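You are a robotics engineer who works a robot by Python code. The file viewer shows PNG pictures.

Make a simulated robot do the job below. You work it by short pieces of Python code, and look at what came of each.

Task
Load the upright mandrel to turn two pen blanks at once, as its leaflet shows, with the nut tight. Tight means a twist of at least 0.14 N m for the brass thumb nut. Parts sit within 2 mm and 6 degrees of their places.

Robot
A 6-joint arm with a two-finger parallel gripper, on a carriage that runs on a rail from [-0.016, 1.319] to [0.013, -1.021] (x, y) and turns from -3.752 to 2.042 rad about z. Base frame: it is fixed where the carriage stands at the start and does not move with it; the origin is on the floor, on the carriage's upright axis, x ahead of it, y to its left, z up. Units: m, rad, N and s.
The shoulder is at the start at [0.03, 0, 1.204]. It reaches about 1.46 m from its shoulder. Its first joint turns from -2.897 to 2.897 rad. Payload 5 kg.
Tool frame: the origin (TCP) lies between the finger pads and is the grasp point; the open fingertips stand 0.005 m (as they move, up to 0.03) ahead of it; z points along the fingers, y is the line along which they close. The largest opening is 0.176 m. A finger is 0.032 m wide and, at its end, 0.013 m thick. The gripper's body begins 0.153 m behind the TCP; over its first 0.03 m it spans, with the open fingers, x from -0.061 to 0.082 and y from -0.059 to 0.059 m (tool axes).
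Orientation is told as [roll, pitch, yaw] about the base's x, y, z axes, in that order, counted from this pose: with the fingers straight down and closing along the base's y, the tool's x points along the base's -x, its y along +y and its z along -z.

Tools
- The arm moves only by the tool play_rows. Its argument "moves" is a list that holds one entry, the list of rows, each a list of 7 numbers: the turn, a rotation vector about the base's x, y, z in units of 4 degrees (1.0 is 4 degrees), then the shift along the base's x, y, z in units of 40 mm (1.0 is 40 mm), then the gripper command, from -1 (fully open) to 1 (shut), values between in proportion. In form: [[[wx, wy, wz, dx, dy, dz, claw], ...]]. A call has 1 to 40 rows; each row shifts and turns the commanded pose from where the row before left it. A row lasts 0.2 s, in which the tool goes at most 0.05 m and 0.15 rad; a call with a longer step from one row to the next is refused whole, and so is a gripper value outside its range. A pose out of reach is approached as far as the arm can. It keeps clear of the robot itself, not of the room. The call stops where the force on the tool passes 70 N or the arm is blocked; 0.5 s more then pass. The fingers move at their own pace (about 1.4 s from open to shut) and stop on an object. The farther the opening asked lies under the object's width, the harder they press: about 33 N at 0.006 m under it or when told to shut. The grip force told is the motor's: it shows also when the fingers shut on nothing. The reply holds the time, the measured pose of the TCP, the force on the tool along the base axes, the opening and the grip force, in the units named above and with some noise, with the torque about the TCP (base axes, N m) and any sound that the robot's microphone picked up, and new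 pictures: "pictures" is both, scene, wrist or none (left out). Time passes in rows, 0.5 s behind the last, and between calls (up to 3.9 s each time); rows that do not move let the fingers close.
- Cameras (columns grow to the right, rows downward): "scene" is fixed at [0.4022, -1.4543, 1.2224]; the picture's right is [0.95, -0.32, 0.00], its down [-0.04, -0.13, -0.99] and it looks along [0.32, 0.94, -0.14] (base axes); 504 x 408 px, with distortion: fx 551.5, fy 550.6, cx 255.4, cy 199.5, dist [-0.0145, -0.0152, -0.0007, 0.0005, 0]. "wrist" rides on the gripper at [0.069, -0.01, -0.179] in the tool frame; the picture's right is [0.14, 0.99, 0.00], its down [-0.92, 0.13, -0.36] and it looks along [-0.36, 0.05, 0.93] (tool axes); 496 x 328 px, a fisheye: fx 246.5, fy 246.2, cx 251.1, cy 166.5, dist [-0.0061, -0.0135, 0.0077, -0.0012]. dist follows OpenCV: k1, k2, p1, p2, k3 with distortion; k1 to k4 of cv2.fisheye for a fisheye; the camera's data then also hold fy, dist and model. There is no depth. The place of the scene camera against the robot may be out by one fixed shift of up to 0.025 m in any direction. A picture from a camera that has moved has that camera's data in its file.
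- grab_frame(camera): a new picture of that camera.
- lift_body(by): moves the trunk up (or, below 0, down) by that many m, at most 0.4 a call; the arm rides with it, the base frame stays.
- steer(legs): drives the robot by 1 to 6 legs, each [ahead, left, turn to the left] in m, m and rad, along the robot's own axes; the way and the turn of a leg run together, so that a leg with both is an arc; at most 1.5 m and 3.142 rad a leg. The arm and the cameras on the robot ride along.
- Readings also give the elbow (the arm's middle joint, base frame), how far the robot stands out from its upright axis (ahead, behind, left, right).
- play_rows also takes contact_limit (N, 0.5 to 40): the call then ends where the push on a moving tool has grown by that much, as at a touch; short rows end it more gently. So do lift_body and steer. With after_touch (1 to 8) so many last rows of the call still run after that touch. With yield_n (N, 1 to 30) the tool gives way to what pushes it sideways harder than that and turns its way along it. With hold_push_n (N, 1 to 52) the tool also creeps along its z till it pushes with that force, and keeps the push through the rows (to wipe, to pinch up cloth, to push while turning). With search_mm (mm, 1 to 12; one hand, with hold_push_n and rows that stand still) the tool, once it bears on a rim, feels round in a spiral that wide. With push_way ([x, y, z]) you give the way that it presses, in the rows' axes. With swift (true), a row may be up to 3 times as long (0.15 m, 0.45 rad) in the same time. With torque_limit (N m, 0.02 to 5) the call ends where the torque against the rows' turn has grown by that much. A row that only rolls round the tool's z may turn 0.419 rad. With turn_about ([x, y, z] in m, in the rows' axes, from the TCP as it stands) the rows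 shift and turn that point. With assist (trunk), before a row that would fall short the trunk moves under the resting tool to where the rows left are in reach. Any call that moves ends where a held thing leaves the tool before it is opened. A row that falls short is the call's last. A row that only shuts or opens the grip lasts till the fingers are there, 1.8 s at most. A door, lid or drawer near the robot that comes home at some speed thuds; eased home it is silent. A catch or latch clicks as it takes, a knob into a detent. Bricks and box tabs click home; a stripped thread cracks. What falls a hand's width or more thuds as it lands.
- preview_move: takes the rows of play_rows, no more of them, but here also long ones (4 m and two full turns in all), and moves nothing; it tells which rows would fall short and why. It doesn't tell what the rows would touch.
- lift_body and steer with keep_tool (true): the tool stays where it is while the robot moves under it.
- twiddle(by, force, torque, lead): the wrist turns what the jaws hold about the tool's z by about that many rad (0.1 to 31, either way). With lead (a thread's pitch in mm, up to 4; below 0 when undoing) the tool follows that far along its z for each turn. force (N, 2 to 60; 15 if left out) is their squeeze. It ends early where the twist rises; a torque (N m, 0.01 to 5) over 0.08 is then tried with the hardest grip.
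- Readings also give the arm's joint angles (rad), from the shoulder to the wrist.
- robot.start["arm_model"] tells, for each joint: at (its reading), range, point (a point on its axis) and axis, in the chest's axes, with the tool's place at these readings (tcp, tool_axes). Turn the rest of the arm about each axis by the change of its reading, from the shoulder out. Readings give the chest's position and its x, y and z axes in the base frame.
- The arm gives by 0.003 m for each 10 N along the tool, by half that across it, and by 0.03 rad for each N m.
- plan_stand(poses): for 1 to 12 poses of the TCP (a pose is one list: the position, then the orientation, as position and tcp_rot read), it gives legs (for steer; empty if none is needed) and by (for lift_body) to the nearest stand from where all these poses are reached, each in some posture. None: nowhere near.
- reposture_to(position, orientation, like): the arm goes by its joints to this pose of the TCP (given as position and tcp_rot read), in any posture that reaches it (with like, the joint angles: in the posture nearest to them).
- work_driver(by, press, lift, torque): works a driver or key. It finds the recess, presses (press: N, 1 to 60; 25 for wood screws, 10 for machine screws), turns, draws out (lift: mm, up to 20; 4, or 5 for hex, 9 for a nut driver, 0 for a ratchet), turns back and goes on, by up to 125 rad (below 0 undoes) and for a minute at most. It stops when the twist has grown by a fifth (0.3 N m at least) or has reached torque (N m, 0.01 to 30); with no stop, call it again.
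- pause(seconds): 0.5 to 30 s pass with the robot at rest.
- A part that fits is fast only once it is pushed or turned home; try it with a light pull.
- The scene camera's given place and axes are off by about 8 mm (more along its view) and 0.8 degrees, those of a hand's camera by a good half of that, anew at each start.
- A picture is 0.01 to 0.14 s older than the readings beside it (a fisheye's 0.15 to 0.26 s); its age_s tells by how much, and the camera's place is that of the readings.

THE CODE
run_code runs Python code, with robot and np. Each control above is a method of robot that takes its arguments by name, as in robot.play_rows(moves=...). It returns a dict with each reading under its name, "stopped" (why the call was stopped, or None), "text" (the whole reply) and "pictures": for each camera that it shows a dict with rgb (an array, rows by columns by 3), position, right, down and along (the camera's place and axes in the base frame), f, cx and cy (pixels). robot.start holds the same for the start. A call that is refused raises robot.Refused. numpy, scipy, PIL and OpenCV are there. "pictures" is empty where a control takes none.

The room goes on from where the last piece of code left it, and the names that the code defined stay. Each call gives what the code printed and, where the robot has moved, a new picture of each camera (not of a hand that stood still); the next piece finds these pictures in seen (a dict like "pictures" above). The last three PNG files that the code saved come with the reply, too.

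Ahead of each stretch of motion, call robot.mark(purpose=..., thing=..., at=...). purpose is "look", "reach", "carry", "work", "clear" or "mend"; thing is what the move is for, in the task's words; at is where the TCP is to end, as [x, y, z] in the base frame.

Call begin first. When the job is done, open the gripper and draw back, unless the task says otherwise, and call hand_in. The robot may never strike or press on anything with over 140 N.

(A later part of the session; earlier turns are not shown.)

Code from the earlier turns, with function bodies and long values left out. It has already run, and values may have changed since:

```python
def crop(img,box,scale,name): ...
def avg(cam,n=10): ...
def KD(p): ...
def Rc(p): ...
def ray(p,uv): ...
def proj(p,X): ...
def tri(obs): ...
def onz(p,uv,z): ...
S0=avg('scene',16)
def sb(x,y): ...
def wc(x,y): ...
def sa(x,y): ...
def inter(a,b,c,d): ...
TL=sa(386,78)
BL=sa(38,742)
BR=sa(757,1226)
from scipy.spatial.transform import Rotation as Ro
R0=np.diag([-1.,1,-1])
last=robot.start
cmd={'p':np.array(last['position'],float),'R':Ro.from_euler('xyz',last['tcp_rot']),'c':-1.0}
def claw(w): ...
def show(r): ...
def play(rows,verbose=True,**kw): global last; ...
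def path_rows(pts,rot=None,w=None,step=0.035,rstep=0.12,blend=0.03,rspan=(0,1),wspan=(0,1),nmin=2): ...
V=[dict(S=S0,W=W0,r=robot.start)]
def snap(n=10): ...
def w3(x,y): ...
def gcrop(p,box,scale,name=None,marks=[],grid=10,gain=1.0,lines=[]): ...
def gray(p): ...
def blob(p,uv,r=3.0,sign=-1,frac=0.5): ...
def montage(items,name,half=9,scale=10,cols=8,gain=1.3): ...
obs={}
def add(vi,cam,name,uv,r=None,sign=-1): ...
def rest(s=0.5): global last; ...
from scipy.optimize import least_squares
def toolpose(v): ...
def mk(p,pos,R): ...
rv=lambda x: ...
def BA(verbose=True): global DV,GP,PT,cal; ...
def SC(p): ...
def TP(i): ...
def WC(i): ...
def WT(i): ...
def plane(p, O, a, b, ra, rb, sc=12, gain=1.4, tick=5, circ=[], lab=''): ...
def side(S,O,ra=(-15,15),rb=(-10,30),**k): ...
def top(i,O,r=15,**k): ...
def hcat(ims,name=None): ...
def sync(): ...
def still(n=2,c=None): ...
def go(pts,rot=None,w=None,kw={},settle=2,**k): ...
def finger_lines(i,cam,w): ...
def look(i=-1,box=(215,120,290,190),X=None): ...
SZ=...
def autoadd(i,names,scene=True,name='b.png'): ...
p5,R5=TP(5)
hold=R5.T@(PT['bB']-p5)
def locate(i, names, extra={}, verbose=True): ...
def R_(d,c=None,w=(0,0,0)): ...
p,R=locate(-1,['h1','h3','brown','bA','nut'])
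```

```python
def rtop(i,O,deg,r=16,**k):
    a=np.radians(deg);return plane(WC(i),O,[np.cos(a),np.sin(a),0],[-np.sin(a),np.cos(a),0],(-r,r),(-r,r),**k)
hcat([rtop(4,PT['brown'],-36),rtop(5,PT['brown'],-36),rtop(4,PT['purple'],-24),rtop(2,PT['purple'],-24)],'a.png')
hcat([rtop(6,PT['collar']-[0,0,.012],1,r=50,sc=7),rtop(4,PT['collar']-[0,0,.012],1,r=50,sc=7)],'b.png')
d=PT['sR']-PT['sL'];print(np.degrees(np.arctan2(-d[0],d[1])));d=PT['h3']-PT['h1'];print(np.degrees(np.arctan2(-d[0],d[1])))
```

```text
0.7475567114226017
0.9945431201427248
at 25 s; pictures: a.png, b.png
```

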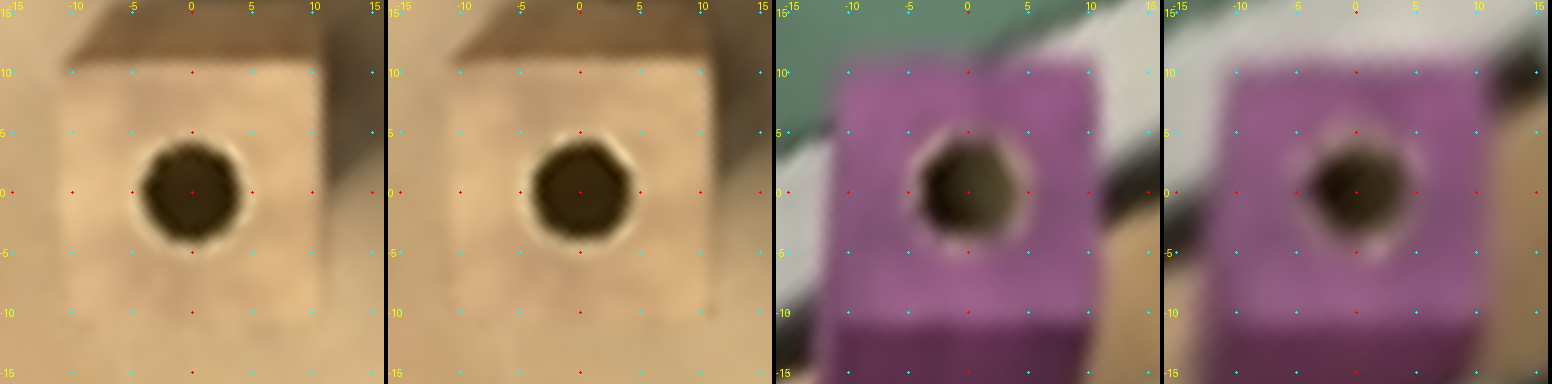

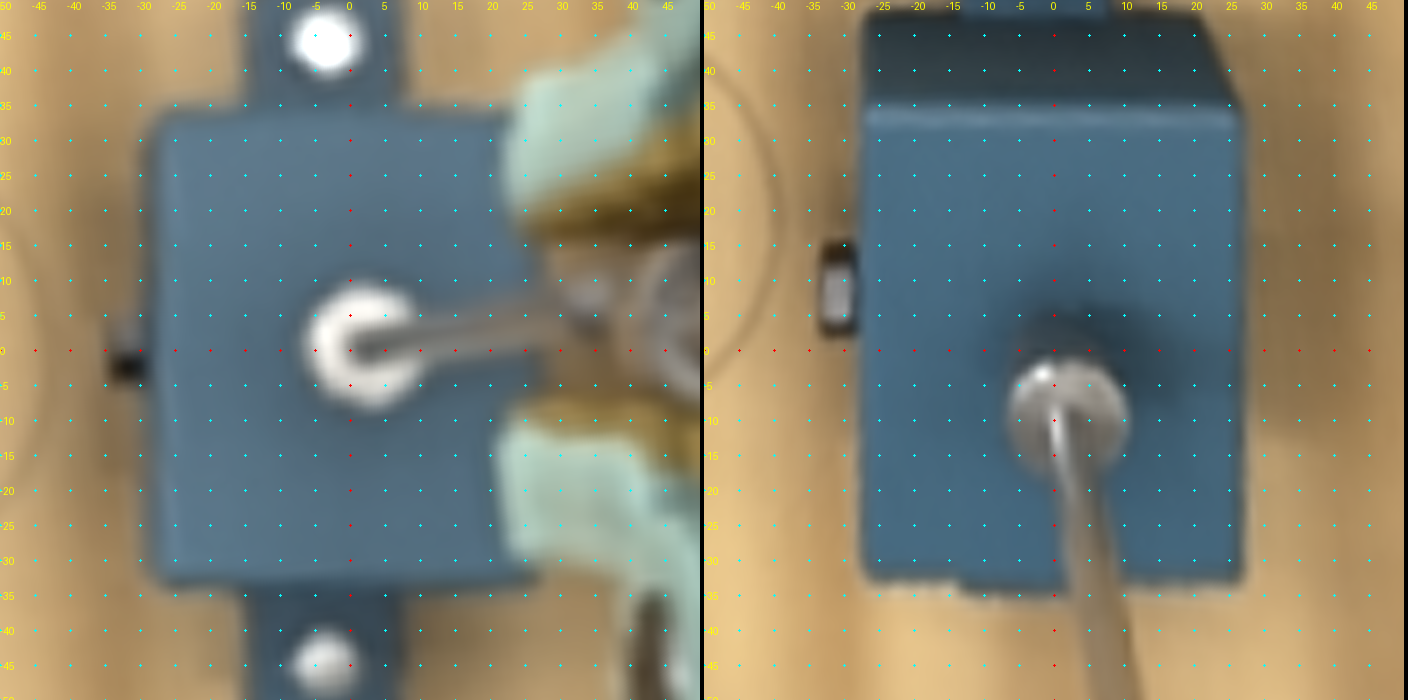

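```python
def go(pts,rot=None,w=None,kw={},settle=2,pre=[],**k):
    rows=path_rows(pts,rot,w,**k);rows+=still(settle,rows[-1][6]);return play(pre+rows,**kw)
cmd['p']=TP(-1)[0].copy()
robot.mark(purpose='clear',thing='first bushing',at=[float(x) for x in cmd['p']])
play([R_([0,0,0],claw(0.032))])
B=PT['brown'].copy()
robot.mark(purpose='reach',thing='brown pen blank',at=[float(B[0]),float(B[1]),0.912])
p0=cmd['p'].copy()
go([p0+[-0.075,0,0.035],[B[0],B[1],0.985],[B[0],B[1],0.912]],rot=[0,0,np.radians(-36)],w=0.046,step=0.025,blend=0.035,rspan=(0.3,0.78),wspan=(0,0.5),settle=3)
v=snap()
gcrop(v['W'],(150,60,350,240),6,'a.png',marks=[proj(WC(-1),PT[n]) for n in PT],lines=finger_lines(-1,WC(-1),last['width']))
hcat([side(v['S'],PT['collar'],rb=(-20,30)),side(v['S'],[B[0],B[1],.857],ra=(-45,45),rb=(-10,60))],'b.png')
print(onz(WT(-1),blob(v['W'],proj(WC(-1),B),7),TP(-1)[0][2]-B[2]))
```

```text
{'t': 25.8, 'stopped': None, 'position': [0.6671, -0.7814, 0.9302], 'tcp_rot': [-0.002, -0.002, 0.0], 'ft_force': [0.2, 0.2, 0.5], 'moment': [0.01, -0.04, 0.01], 'width': 0.0318, 'grip_force': 0.0}
  cmd [ 0.6684 -0.7808  0.9298] [ 0.  0. -0.]
{'t': 29.5, 'stopped': None, 'position': [0.6091, -0.645, 0.913], 'tcp_rot': [0.001, -0.002, -0.631], 'ft_force': [-0.1, -1.1, -0.3], 'moment': [0.02, -0.03, -0.02], 'width': 0.0452, 'grip_force': 0.2}
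  cmd [ 0.6094 -0.6449  0.912 ] [ 0.      0.     -0.6283]
view 10
[ 0.00039455 -0.00022214  0.00679223]
at 30 s; pictures: scene, wrist, a.png, b.png
```

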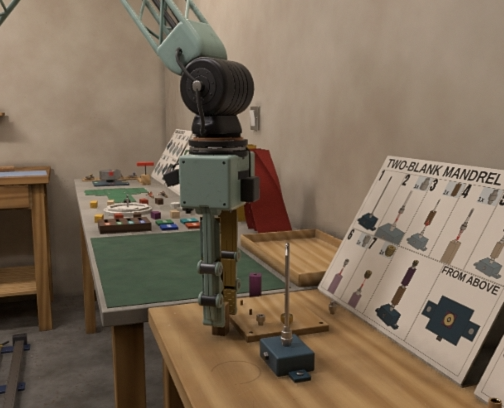

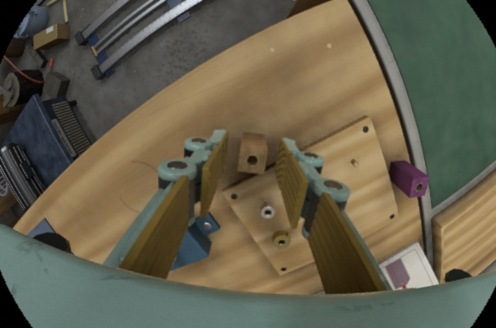

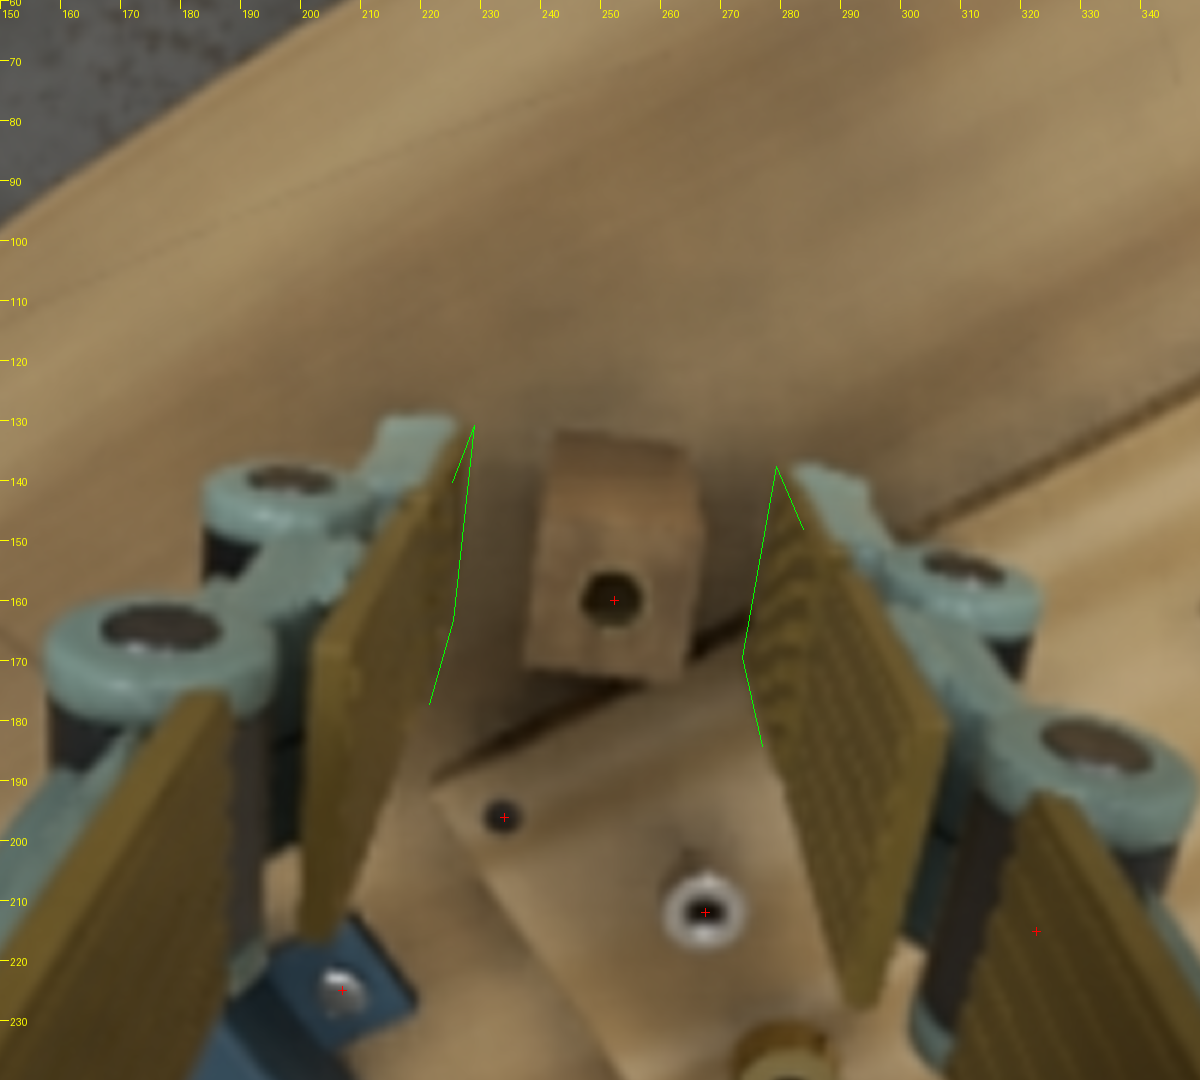

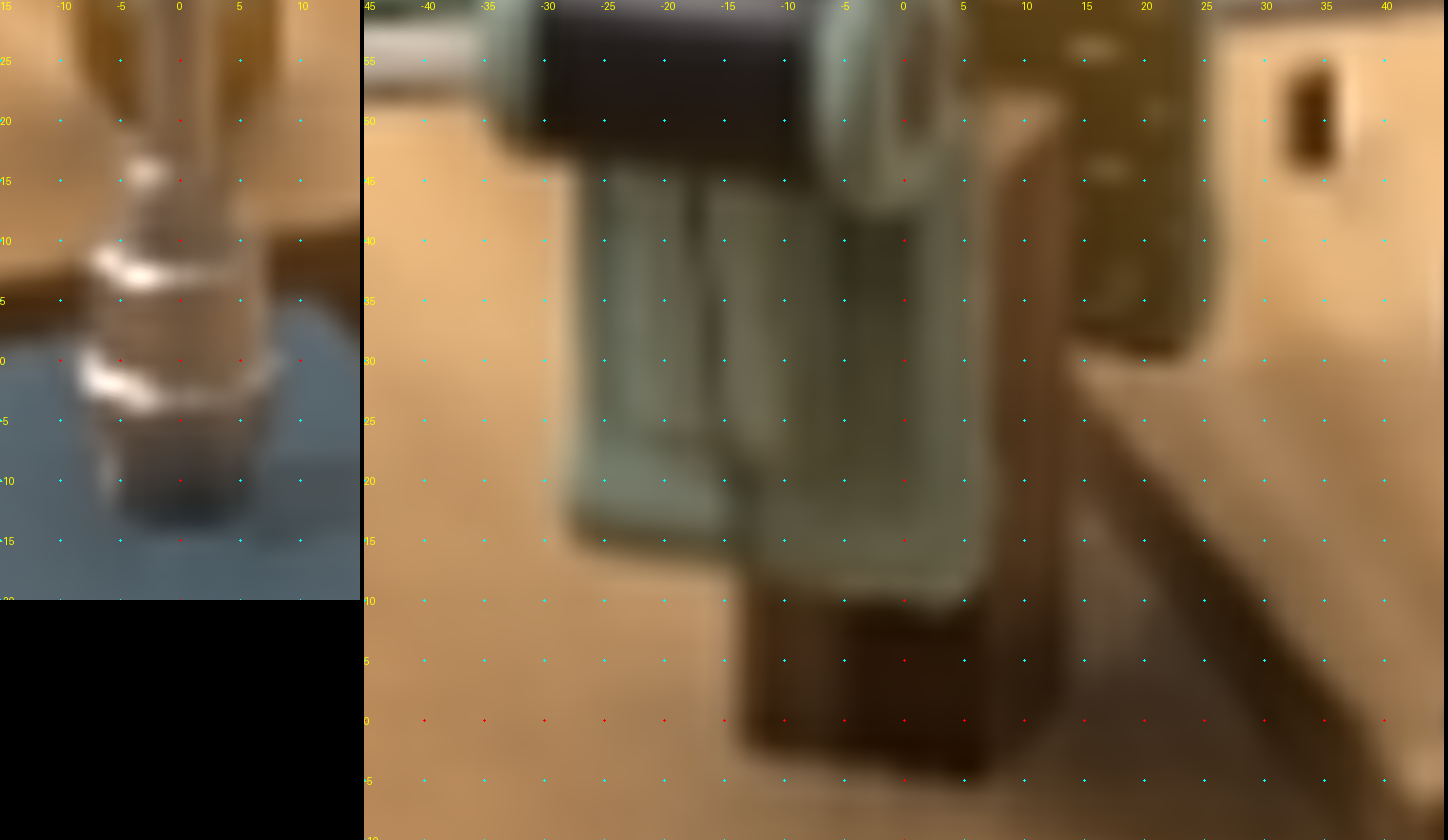

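```python
play([R_([0,0,0],claw(w)) for w in(0.034,0.026,0.020,0.012,0.012)])
v=snap();hz=TP(-1)[0][2]-B[2];print(onz(WT(-1),blob(v['W'],(252,160),7),hz))
assert 0.018<last['width']<0.024 and last['grip_force']>20
YB=np.radians(0.9);ROD=np.array([0.6684,-0.7812])
robot.mark(purpose='carry',thing='brown pen blank onto the mandrel',at=[0.6684,-0.7812,0.961])
p0=cmd['p'].copy()
go([p0+[0,0,0.07],[0.645,-0.72,1.115],[*ROD,1.112],[*ROD,1.092]],rot=[0,0,YB],step=0.025,blend=0.04,rspan=(0.12,0.8),settle=3)
v=snap();p,R=locate(-1,['h1','h3','h4','purple','bA','spot1','spot2','sL','sR','nut'])
h=onz(WT(-1),blob(v['W'],(252,160),7),hz);print(h)
print('bore-tip',p+R@np.array([h[0],h[1],.0555])-PT['tip'])
look()
```

```text
{'t': 31.5, 'stopped': None, 'position': [0.6091, -0.645, 0.9129], 'tcp_rot': [0.001, -0.002, -0.631], 'ft_force': [0.4, -0.5, 0.2], 'moment': [0.03, -0.02, -0.02], 'width': 0.0221, 'grip_force': 31.1}
  cmd [ 0.6094 -0.6449  0.912 ] [ 0.      0.     -0.6283]
view 11
[ 0.0001117  -0.00040301  0.00669164]
{'t': 35.4, 'stopped': None, 'position': [0.6673, -0.7808, 1.0938], 'tcp_rot': [0.002, 0.001, 0.013], 'ft_force': [0.7, -0.6, -0.5], 'moment': [-0.01, 0.0, 0.02], 'width': 0.0221, 'grip_force': 31.3}
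  cmd [ 0.6684 -0.7812  1.092 ] [0.     0.     0.0157]
view 12
dv [ 0.0008  0.0009 -0.      0.0003 -0.0009 -0.0003] ['h1', 'h3', 'h4', 'purple', 'bA', 'spot1', 'spot2', 'sL', 'sR', 'nut'] res [ 0.7 -1.2  0.6  0.3 -0.4  0.9  0.2 -0.3  0.1 -0.2 -0.2 -0.1 -0.1  0.6 -2.   0.3  0.4  0.8 -0.6 -0.3 -0.5  0.2  1.2 -0.3]
tool [ 0.6683 -0.7816  1.093 ] [0.0035 0.002  0.0156]
[ 0.00043631 -0.00024427  0.00669164]
bore-tip [-0.00043389 -0.00009599  0.0067965 ]
tool [ 0.6683 -0.7816  1.093 ] [0.0035 0.002  0.0156]
at 35 s; pictures: scene, wrist, a.png
```

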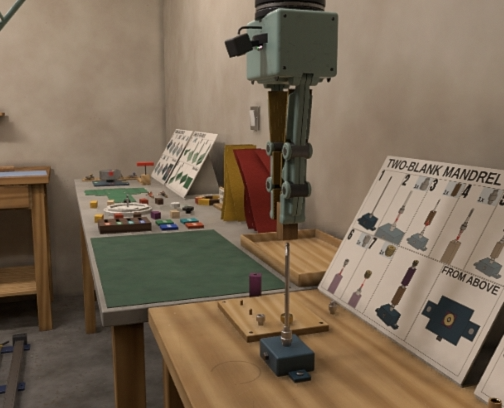

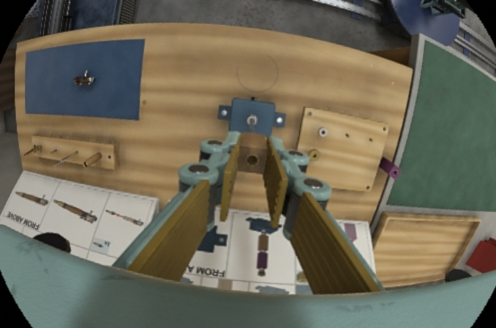

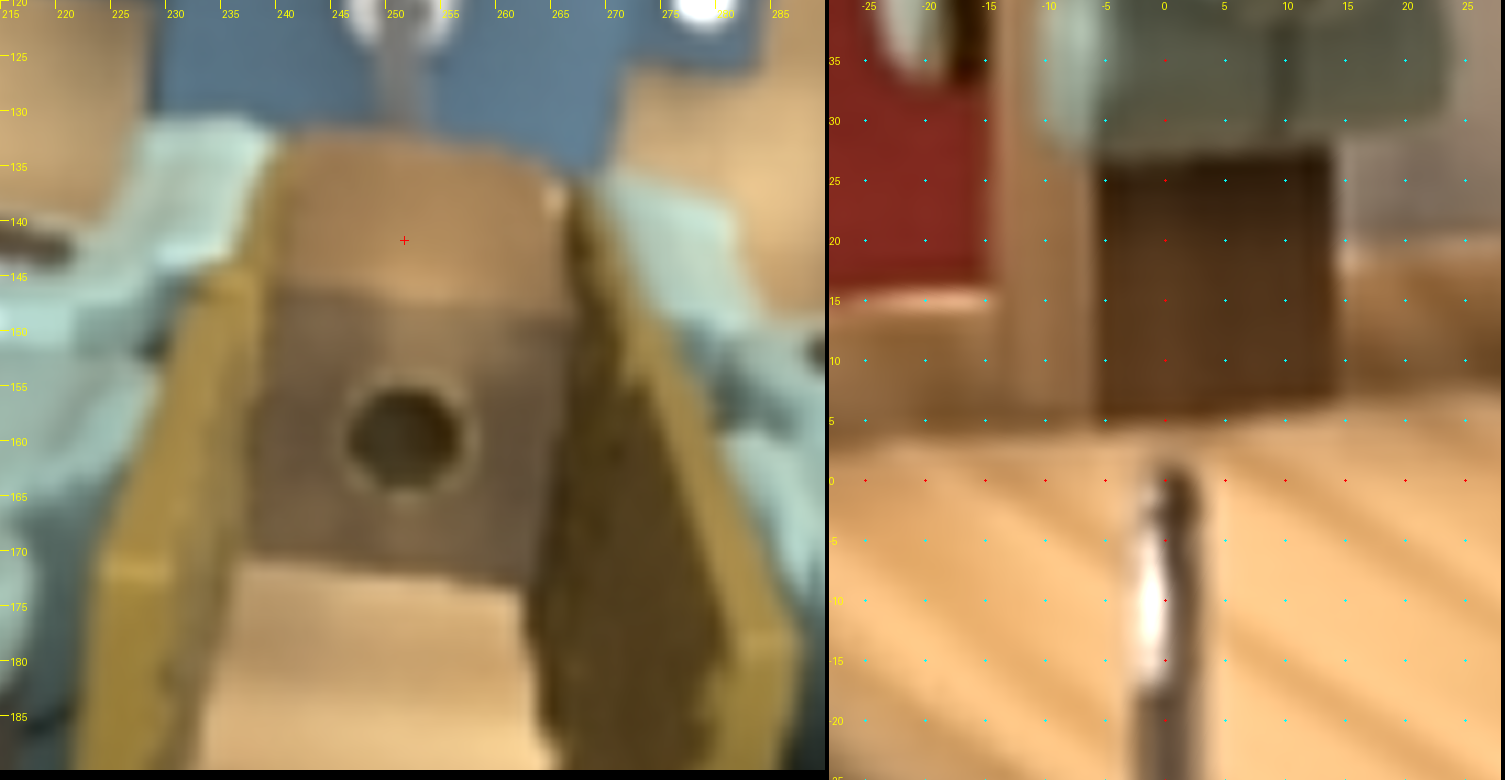

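```python
cmd['p']=p.copy()
play([R_([0.0001,0.0001,-0.003])]*2+[R_([0,0,-0.003])]*2+[R_([0,0,-0.005])]*21+[R_([0,0,-0.0016])]*13,contact_limit=5)
snap();p,R=locate(-1,['h1','h3','h4','bA','nut','spot1','spot2']);look(X=PT['collar'])
```

```text
{'t': 42.4, 'stopped': "stopped in row 33: the force on the tool changed by as much as was asked; the commanded pose now lies on the row's line, as far along as the tool got", 'position': [0.668, -0.7821, 0.9683], 'tcp_rot': [0.004, 0.001, 0.013], 'ft_force': [-1.0, -0.9, 0.0], 'moment': [0.03, -0.03, -0.03], 'width': 0.0221, 'grip_force': 30.9}
  cmd [ 0.6685 -0.7814  0.9552] [0.     0.     0.0157]
view 13
dv [ 0.0005  0.0013 -0.0006  0.0008 -0.0003  0.    ] ['h1', 'h3', 'h4', 'bA', 'nut', 'spot1', 'spot2'] res [ 1.7 -0.7  0.8  0.  -0.5  0.5  0.3 -0.1  0.3  0.5 -0.5  0.2 -0.6 -0.2 -0.2 -1.7  0.   0.2]
tool [ 0.6691 -0.782   0.9673] [0.0045 0.0023 0.015 ]
tool [ 0.6691 -0.782   0.9673] [0.0045 0.0023 0.015 ]
at 42 s; pictures: scene, wrist, a.png
```

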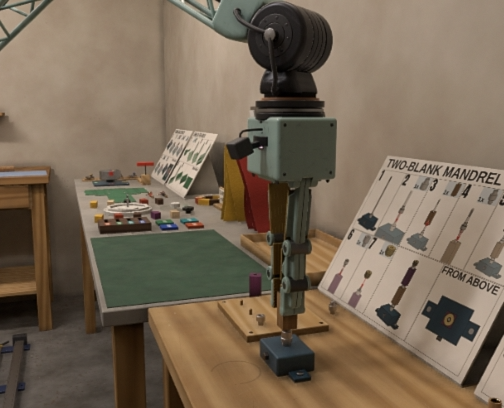

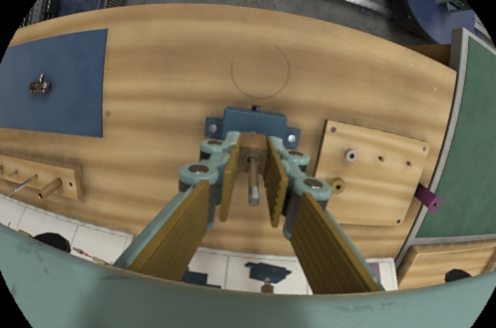

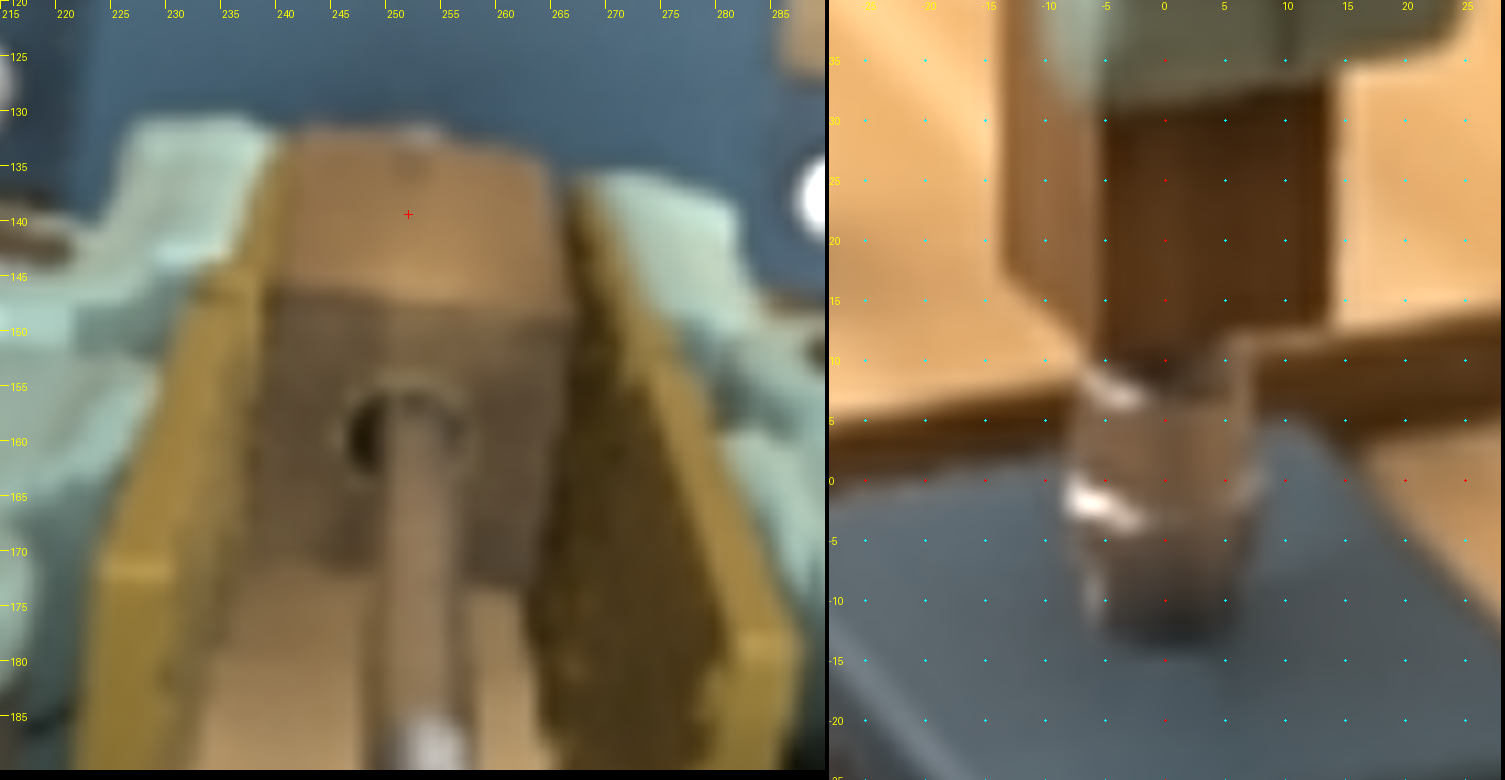

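```python
cmd['p']=p.copy()
play([R_([-0.0004,0.0009,0.0],w=(-0.002,0,0)),R_([0,0,-0.0005])]+[R_([0,0,-0.001])]*11,contact_limit=8)
snap();p,R=locate(-1,['h1','h3','h4','bA','nut','spot1','spot2']);look(X=PT['collar'])
```

```text
{'t': 45.6, 'stopped': "stopped in row 13: the force on the tool changed by as much as was asked; the commanded pose now lies on the row's line, as far along as the tool got", 'position': [0.6675, -0.78, 0.9618], 'tcp_rot': [0.0, -0.001, 0.013], 'ft_force': [0.6, 0.0, 0.5], 'moment': [0.03, -0.05, -0.03], 'width': 0.0221, 'grip_force': 31.1}
  cmd [ 0.6687 -0.7811  0.9558] [-0.002   0.      0.0157]
view 14
dv [ 0.0015 -0.     -0.0014  0.0005 -0.0019 -0.0002] ['h1', 'h3', 'h4', 'bA', 'nut', 'spot1', 'spot2'] res [ 1.2 -0.5  0.6  0.4 -0.3  0.7  0.2  0.8 -0.1  0.7 -0.5 -0.7 -0.6 -0.5  0.  -0.1  0.1 -0.3]
tool [ 0.6686 -0.7809  0.9609] [ 0.0012 -0.0002  0.0148]
tool [ 0.6686 -0.7809  0.9609] [ 0.0012 -0.0002  0.0148]
at 46 s; pictures: scene, wrist, a.png
```

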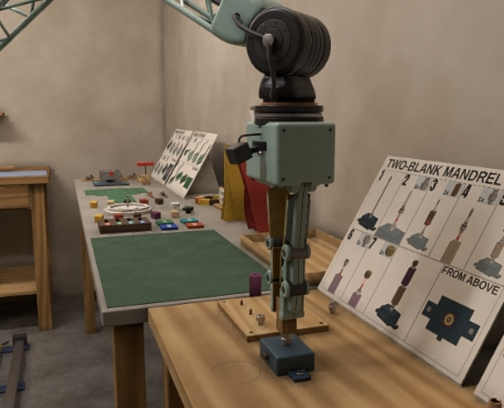

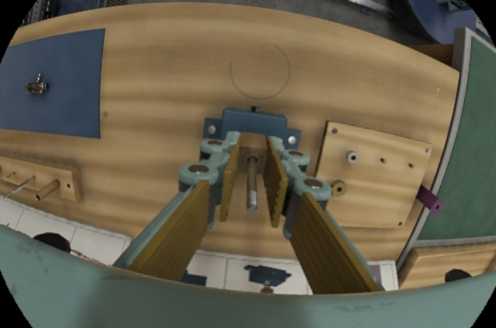

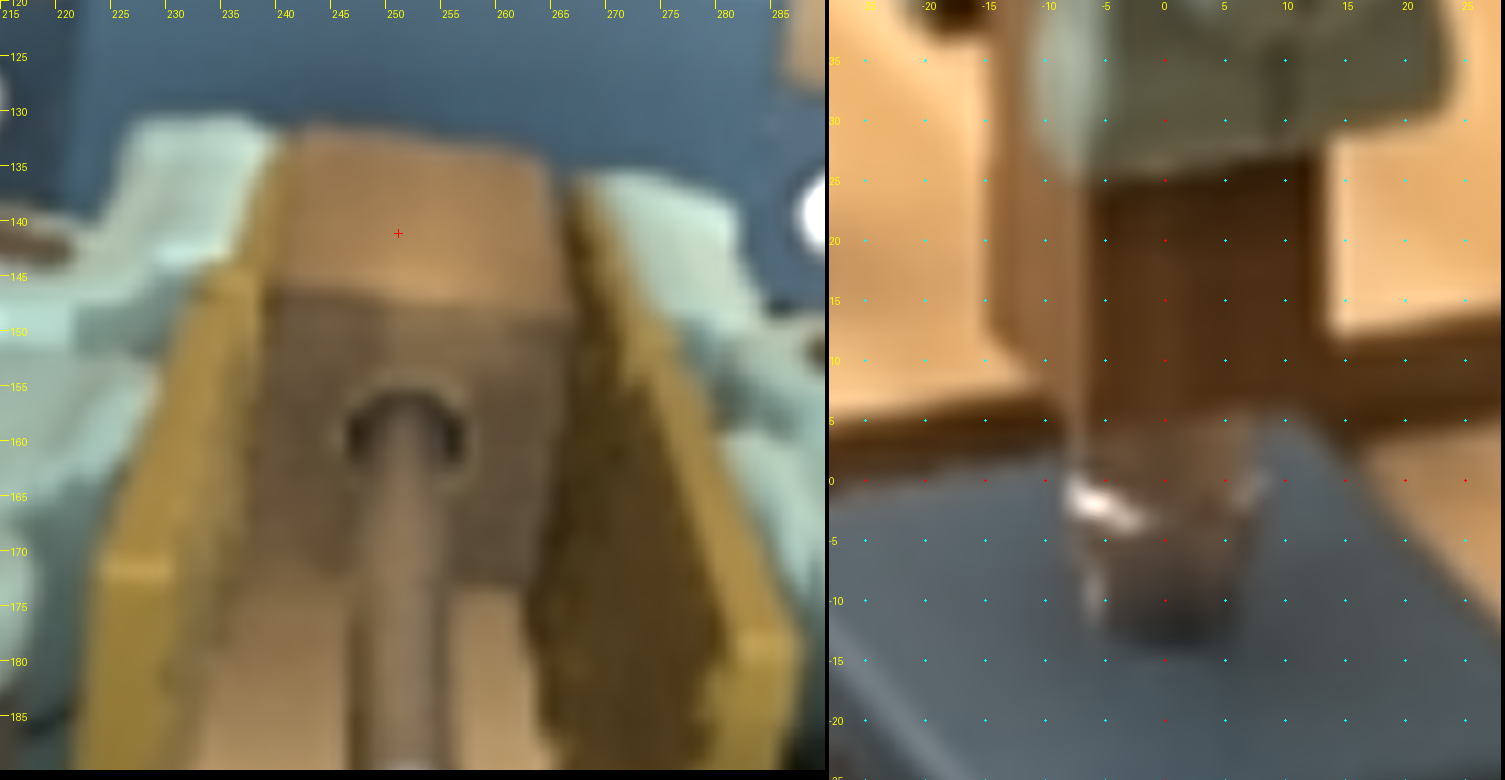

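```python
print(onz(WC(2),(230,228.5),0.861),onz(WC(2),(200,224.5),0.861))
sc=SC(S0);bl=onz(sc,BL,0.861);br=onz(sc,BR,0.861);print(bl,br)
d=ray(sc,TL);print(sc['position']+d*(bl[1]-sc['position'][1])/d[1])
M=PT['mid']
hcat([side(S0,[M[0],M[1],.857]),top(5,[M[0],M[1],.873],r=45,sc=8),top(4,[M[0],M[1],.873],r=12,sc=14,circ=[(0,0,7)])],'a.png')
```

```text
[ 0.85096296 -0.62189334  0.861     ] [ 0.85112515 -0.66815333  0.861     ]
[ 0.85012506 -0.49311323  0.861     ] [ 0.8544494  -0.92027796  0.861     ]
[ 0.99872567 -0.49311323  1.12357371]
at 46 s; pictures: a.png
```

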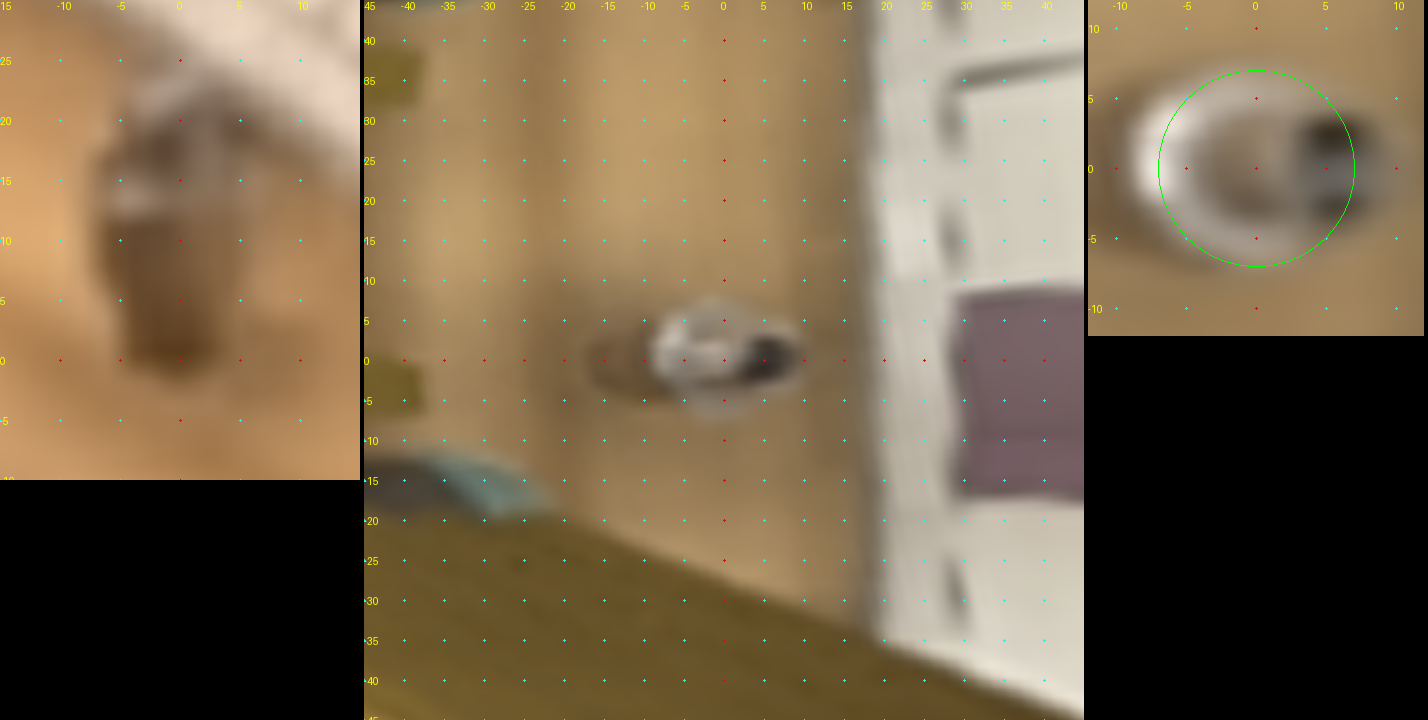

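```python
cmd['p']=TP(-1)[0].copy()
robot.mark(purpose='clear',thing='brown pen blank',at=[float(x) for x in cmd['p']])
play([R_([0,0,0],claw(0.040))])
M=np.array([0.8194,-0.6226,0.8791])
robot.mark(purpose='reach',thing='centre bushing',at=[float(M[0]),float(M[1]),0.894])
p0=cmd['p'].copy()
go([p0+[0.075,0.001,0.012],[M[0]-0.001,M[1],0.968],[M[0],M[1],0.895]],rot=[0,0,YB],w=0.036,step=0.025,blend=0.035,wspan=(0.35,0.6),settle=3)
v=snap()
gcrop(v['W'],(0,0,496,328),3,'a.png',grid=20,marks=[proj(WC(-1),PT[n]) for n in PT],lines=finger_lines(-1,WC(-1),last['width']))
p,R=TP(-1);print(p)
def ttop(i,z,r=14,**k): return plane(WT(i),[0,0,z],[-1,0,0],[0,1,0],(-r,r),(-r,r),**k)
hcat([side(v['S'],PT['collar'],ra=(-20,20),rb=(-10,70),sc=10),ttop(-1,p[2]-.873,circ=[(0,0,7)],sc=16),ttop(-1,p[2]-.879,circ=[(0,0,3.2)],sc=16)],'b.png')
```

```text
{'t': 46.1, 'stopped': None, 'position': [0.6688, -0.7797, 0.9633], 'tcp_rot': [0.0, -0.001, 0.013], 'ft_force': [0.0, 0.2, 0.0], 'moment': [0.03, -0.04, -0.01], 'width': 0.0397, 'grip_force': 0.0}
  cmd [ 0.6686 -0.7809  0.9609] [-0.002   0.      0.0157]
{'t': 50.2, 'stopped': None, 'position': [0.8195, -0.6222, 0.8959], 'tcp_rot': [0.001, 0.005, 0.015], 'ft_force': [0.4, -0.3, 0.0], 'moment': [0.02, -0.01, 0.0], 'width': 0.0365, 'grip_force': 0.0}
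  cmd [ 0.8194 -0.6226  0.895 ] [0.     0.     0.0157]
view 15
[ 0.81876896 -0.62324457  0.89421648]
at 50 s; pictures: scene, wrist, a.png, b.png
```

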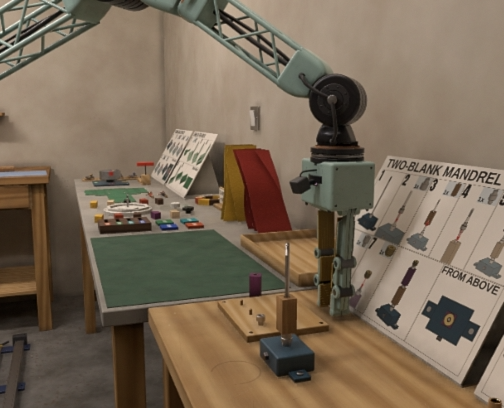

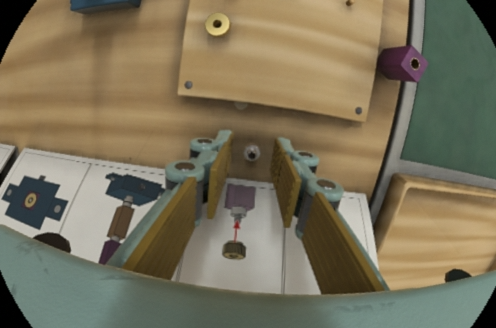

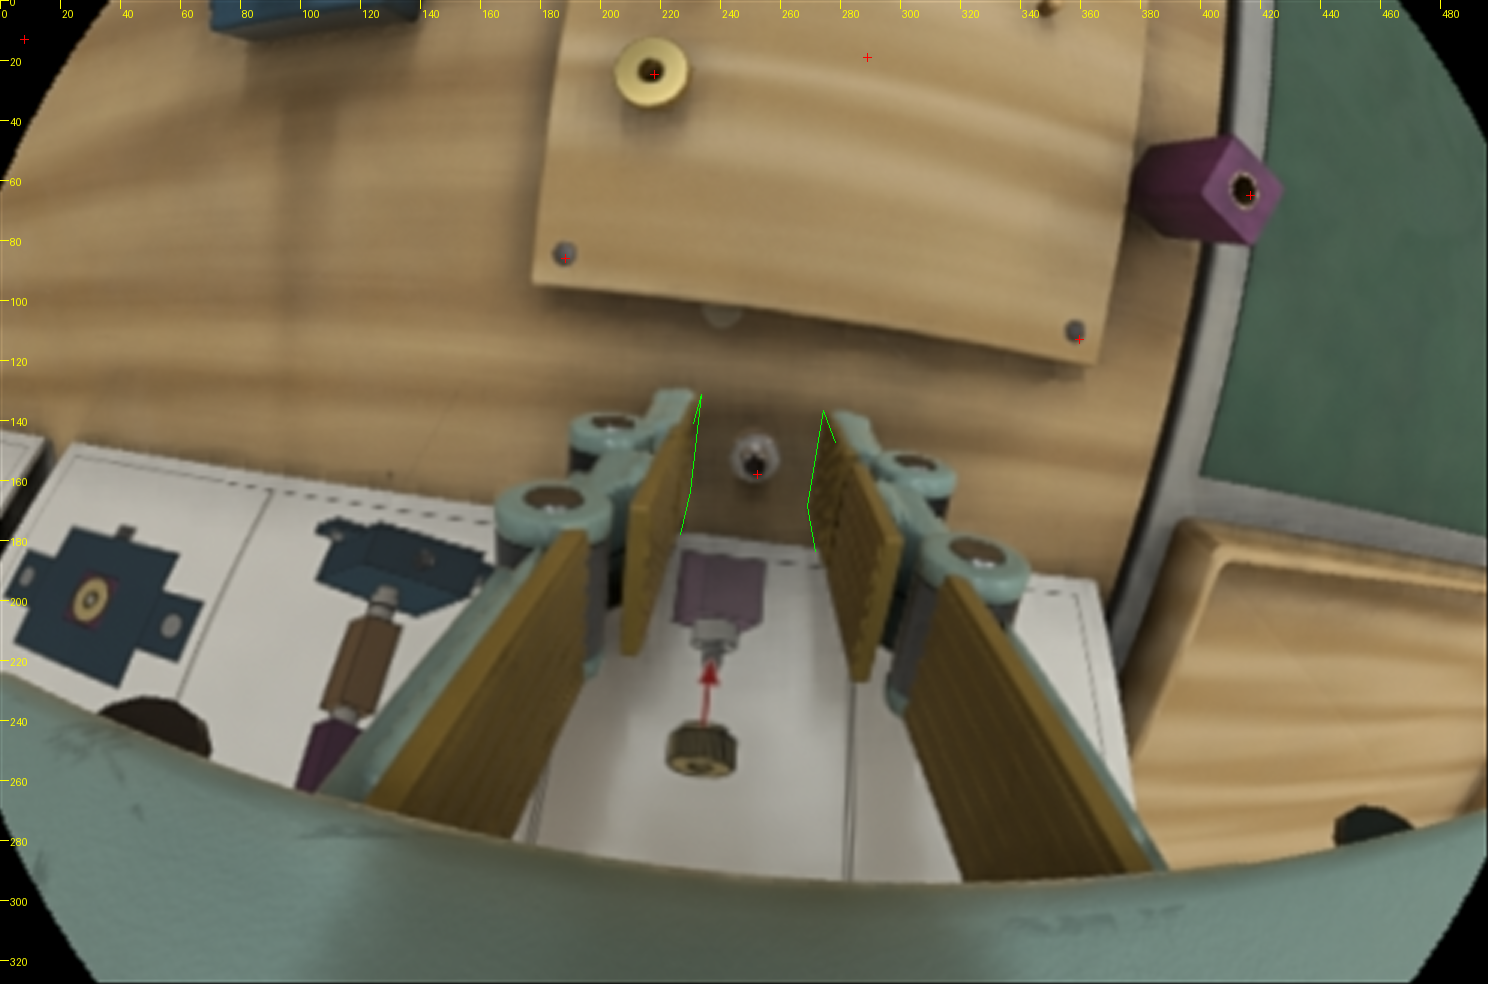

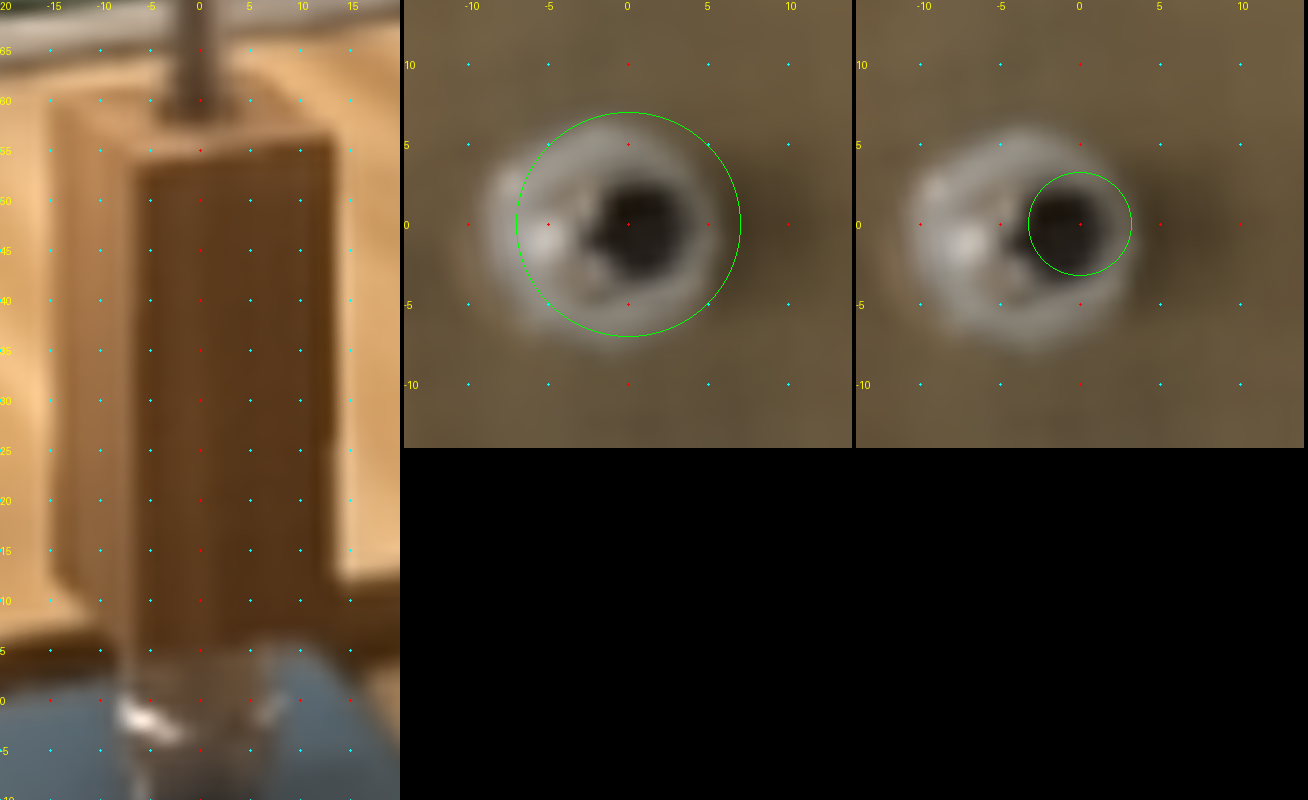

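```python
W=V[-1]['W']
ex={'h2':np.array(blob(W,(188,84.5),6,frac=.35)),'h4':np.array(blob(W,(358.3,110.3),5.5,frac=.35)),'nut':np.array(blob(W,(217,23.5),6)),'purple':np.array(blob(W,(414.7,63.3),5.5))}
p,R=locate(-1,[],ex)
for n in ex: obs[(15,'W',n)]=tuple(ex[n])
cmd['p']=p.copy()
play([R_([-0.0005,-0.00025,0],claw(0.029),w=(0,-0.001,0)),R_([-0.0005,-0.00025,0],claw(0.023),w=(0,-0.001,0))]+[R_([0,0,0],claw(w)) for w in(0.019,0.015,0.010,0.004,0.004)])
v=snap();p,R=locate(-1,[],{n:np.array(blob(v['W'],ex[n]+[.5,1],5.8,frac=.4)) for n in ex})
hcat([side(v['S'],[M[0],M[1],.857],ra=(-30,30),rb=(-10,40),sc=10),ttop(-1,p[2]-.873,circ=[(0,0,7)],sc=16),ttop(-1,p[2]-.879,circ=[(0,0,3.2)],sc=16)],'b.png')
```

```text
dv [ 0.0012  0.0014  0.0014  0.     -0.0004  0.0002] ['h2', 'h4', 'nut', 'purple'] res [-1.8  0.6 -0.1  4.3  0.2  0.2  0.6 -0.5  0.5  0.3 -0.  -1.5]
tool [ 0.8199 -0.6218  0.8956] [0.0023 0.0056 0.0158]
{'t': 52.3, 'stopped': None, 'position': [0.8183, -0.6235, 0.8948], 'tcp_rot': [-0.003, -0.005, 0.013], 'ft_force': [-0.1, -0.1, 0.4], 'moment': [0.0, 0.0, 0.0], 'width': 0.014, 'grip_force': 32.4}
  cmd [ 0.8189 -0.6223  0.8956] [-0.     -0.002   0.0157]
view 16
dv [ 0.0005  0.002  -0.0002  0.0014 -0.0003  0.0006] ['h2', 'h4', 'nut', 'purple'] res [-2.   1.   0.4  3.8 -0.1  0.1  0.5 -0.4  0.1 -0.6  0.1 -0.3]
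tool [ 0.8191 -0.6227  0.895 ] [-0.0016 -0.0042  0.0152]
at 52 s; pictures: scene, wrist, b.png
```

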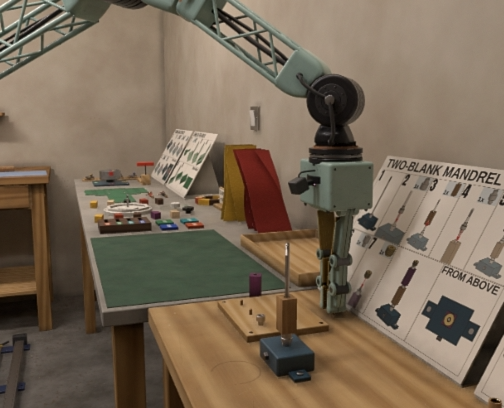

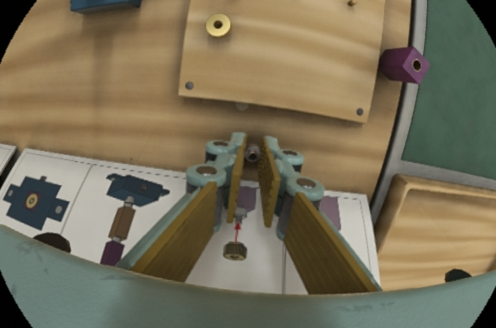

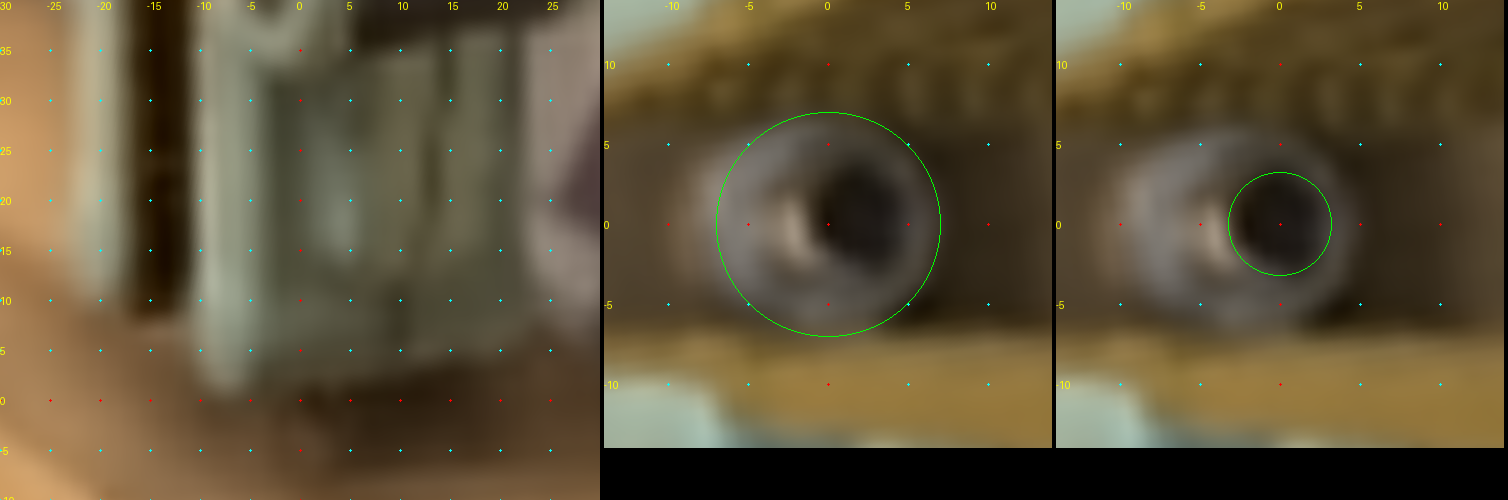

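```python
robot.mark(purpose='carry',thing='centre bushing onto the mandrel',at=[0.6684,-0.7812,0.987])
p0=cmd['p'].copy()
go([p0+[0,0,0.07],[0.725,-0.725,1.097],[*ROD,1.094],[*ROD,1.0735]],step=0.025,blend=0.04,settle=3)
v=snap();p,R=locate(-1,['h1','h3','h4','purple','bA','spot1','spot2','sL','sR','nut'])
print('bore-tip',p+R@np.array([0,0,.038])-PT['tip'])
look()
```

```text
{'t': 56.8, 'stopped': None, 'position': [0.6656, -0.7814, 1.073], 'tcp_rot': [0.001, -0.001, 0.012], 'ft_force': [0.1, 0.6, 0.1], 'moment': [0.01, 0.0, -0.01], 'width': 0.014, 'grip_force': 31.9}
  cmd [ 0.6684 -0.7812  1.0735] [-0.     -0.002   0.0157]
view 17
dv [ 0.0007  0.0003 -0.0001  0.0002 -0.0008  0.0007] ['h1', 'h3', 'h4', 'purple', 'bA', 'spot1', 'spot2', 'sL', 'sR', 'nut'] res [ 1.4 -2.   0.2  0.1 -0.3  0.3  0.1 -0.3 -0.  -0.5 -0.4 -0.8  0.1  0.6 -2.2  0.5  0.2  1.   0.2  0.2 -0.1 -0.8  0.1  0.5]
tool [ 0.6675 -0.781   1.0723] [ 0.0027 -0.0001  0.0141]
bore-tip [-0.00066522  0.00065911  0.00357191]
tool [ 0.6675 -0.781   1.0723] [ 0.0027 -0.0001  0.0141]
at 57 s; pictures: scene, wrist, a.png
```

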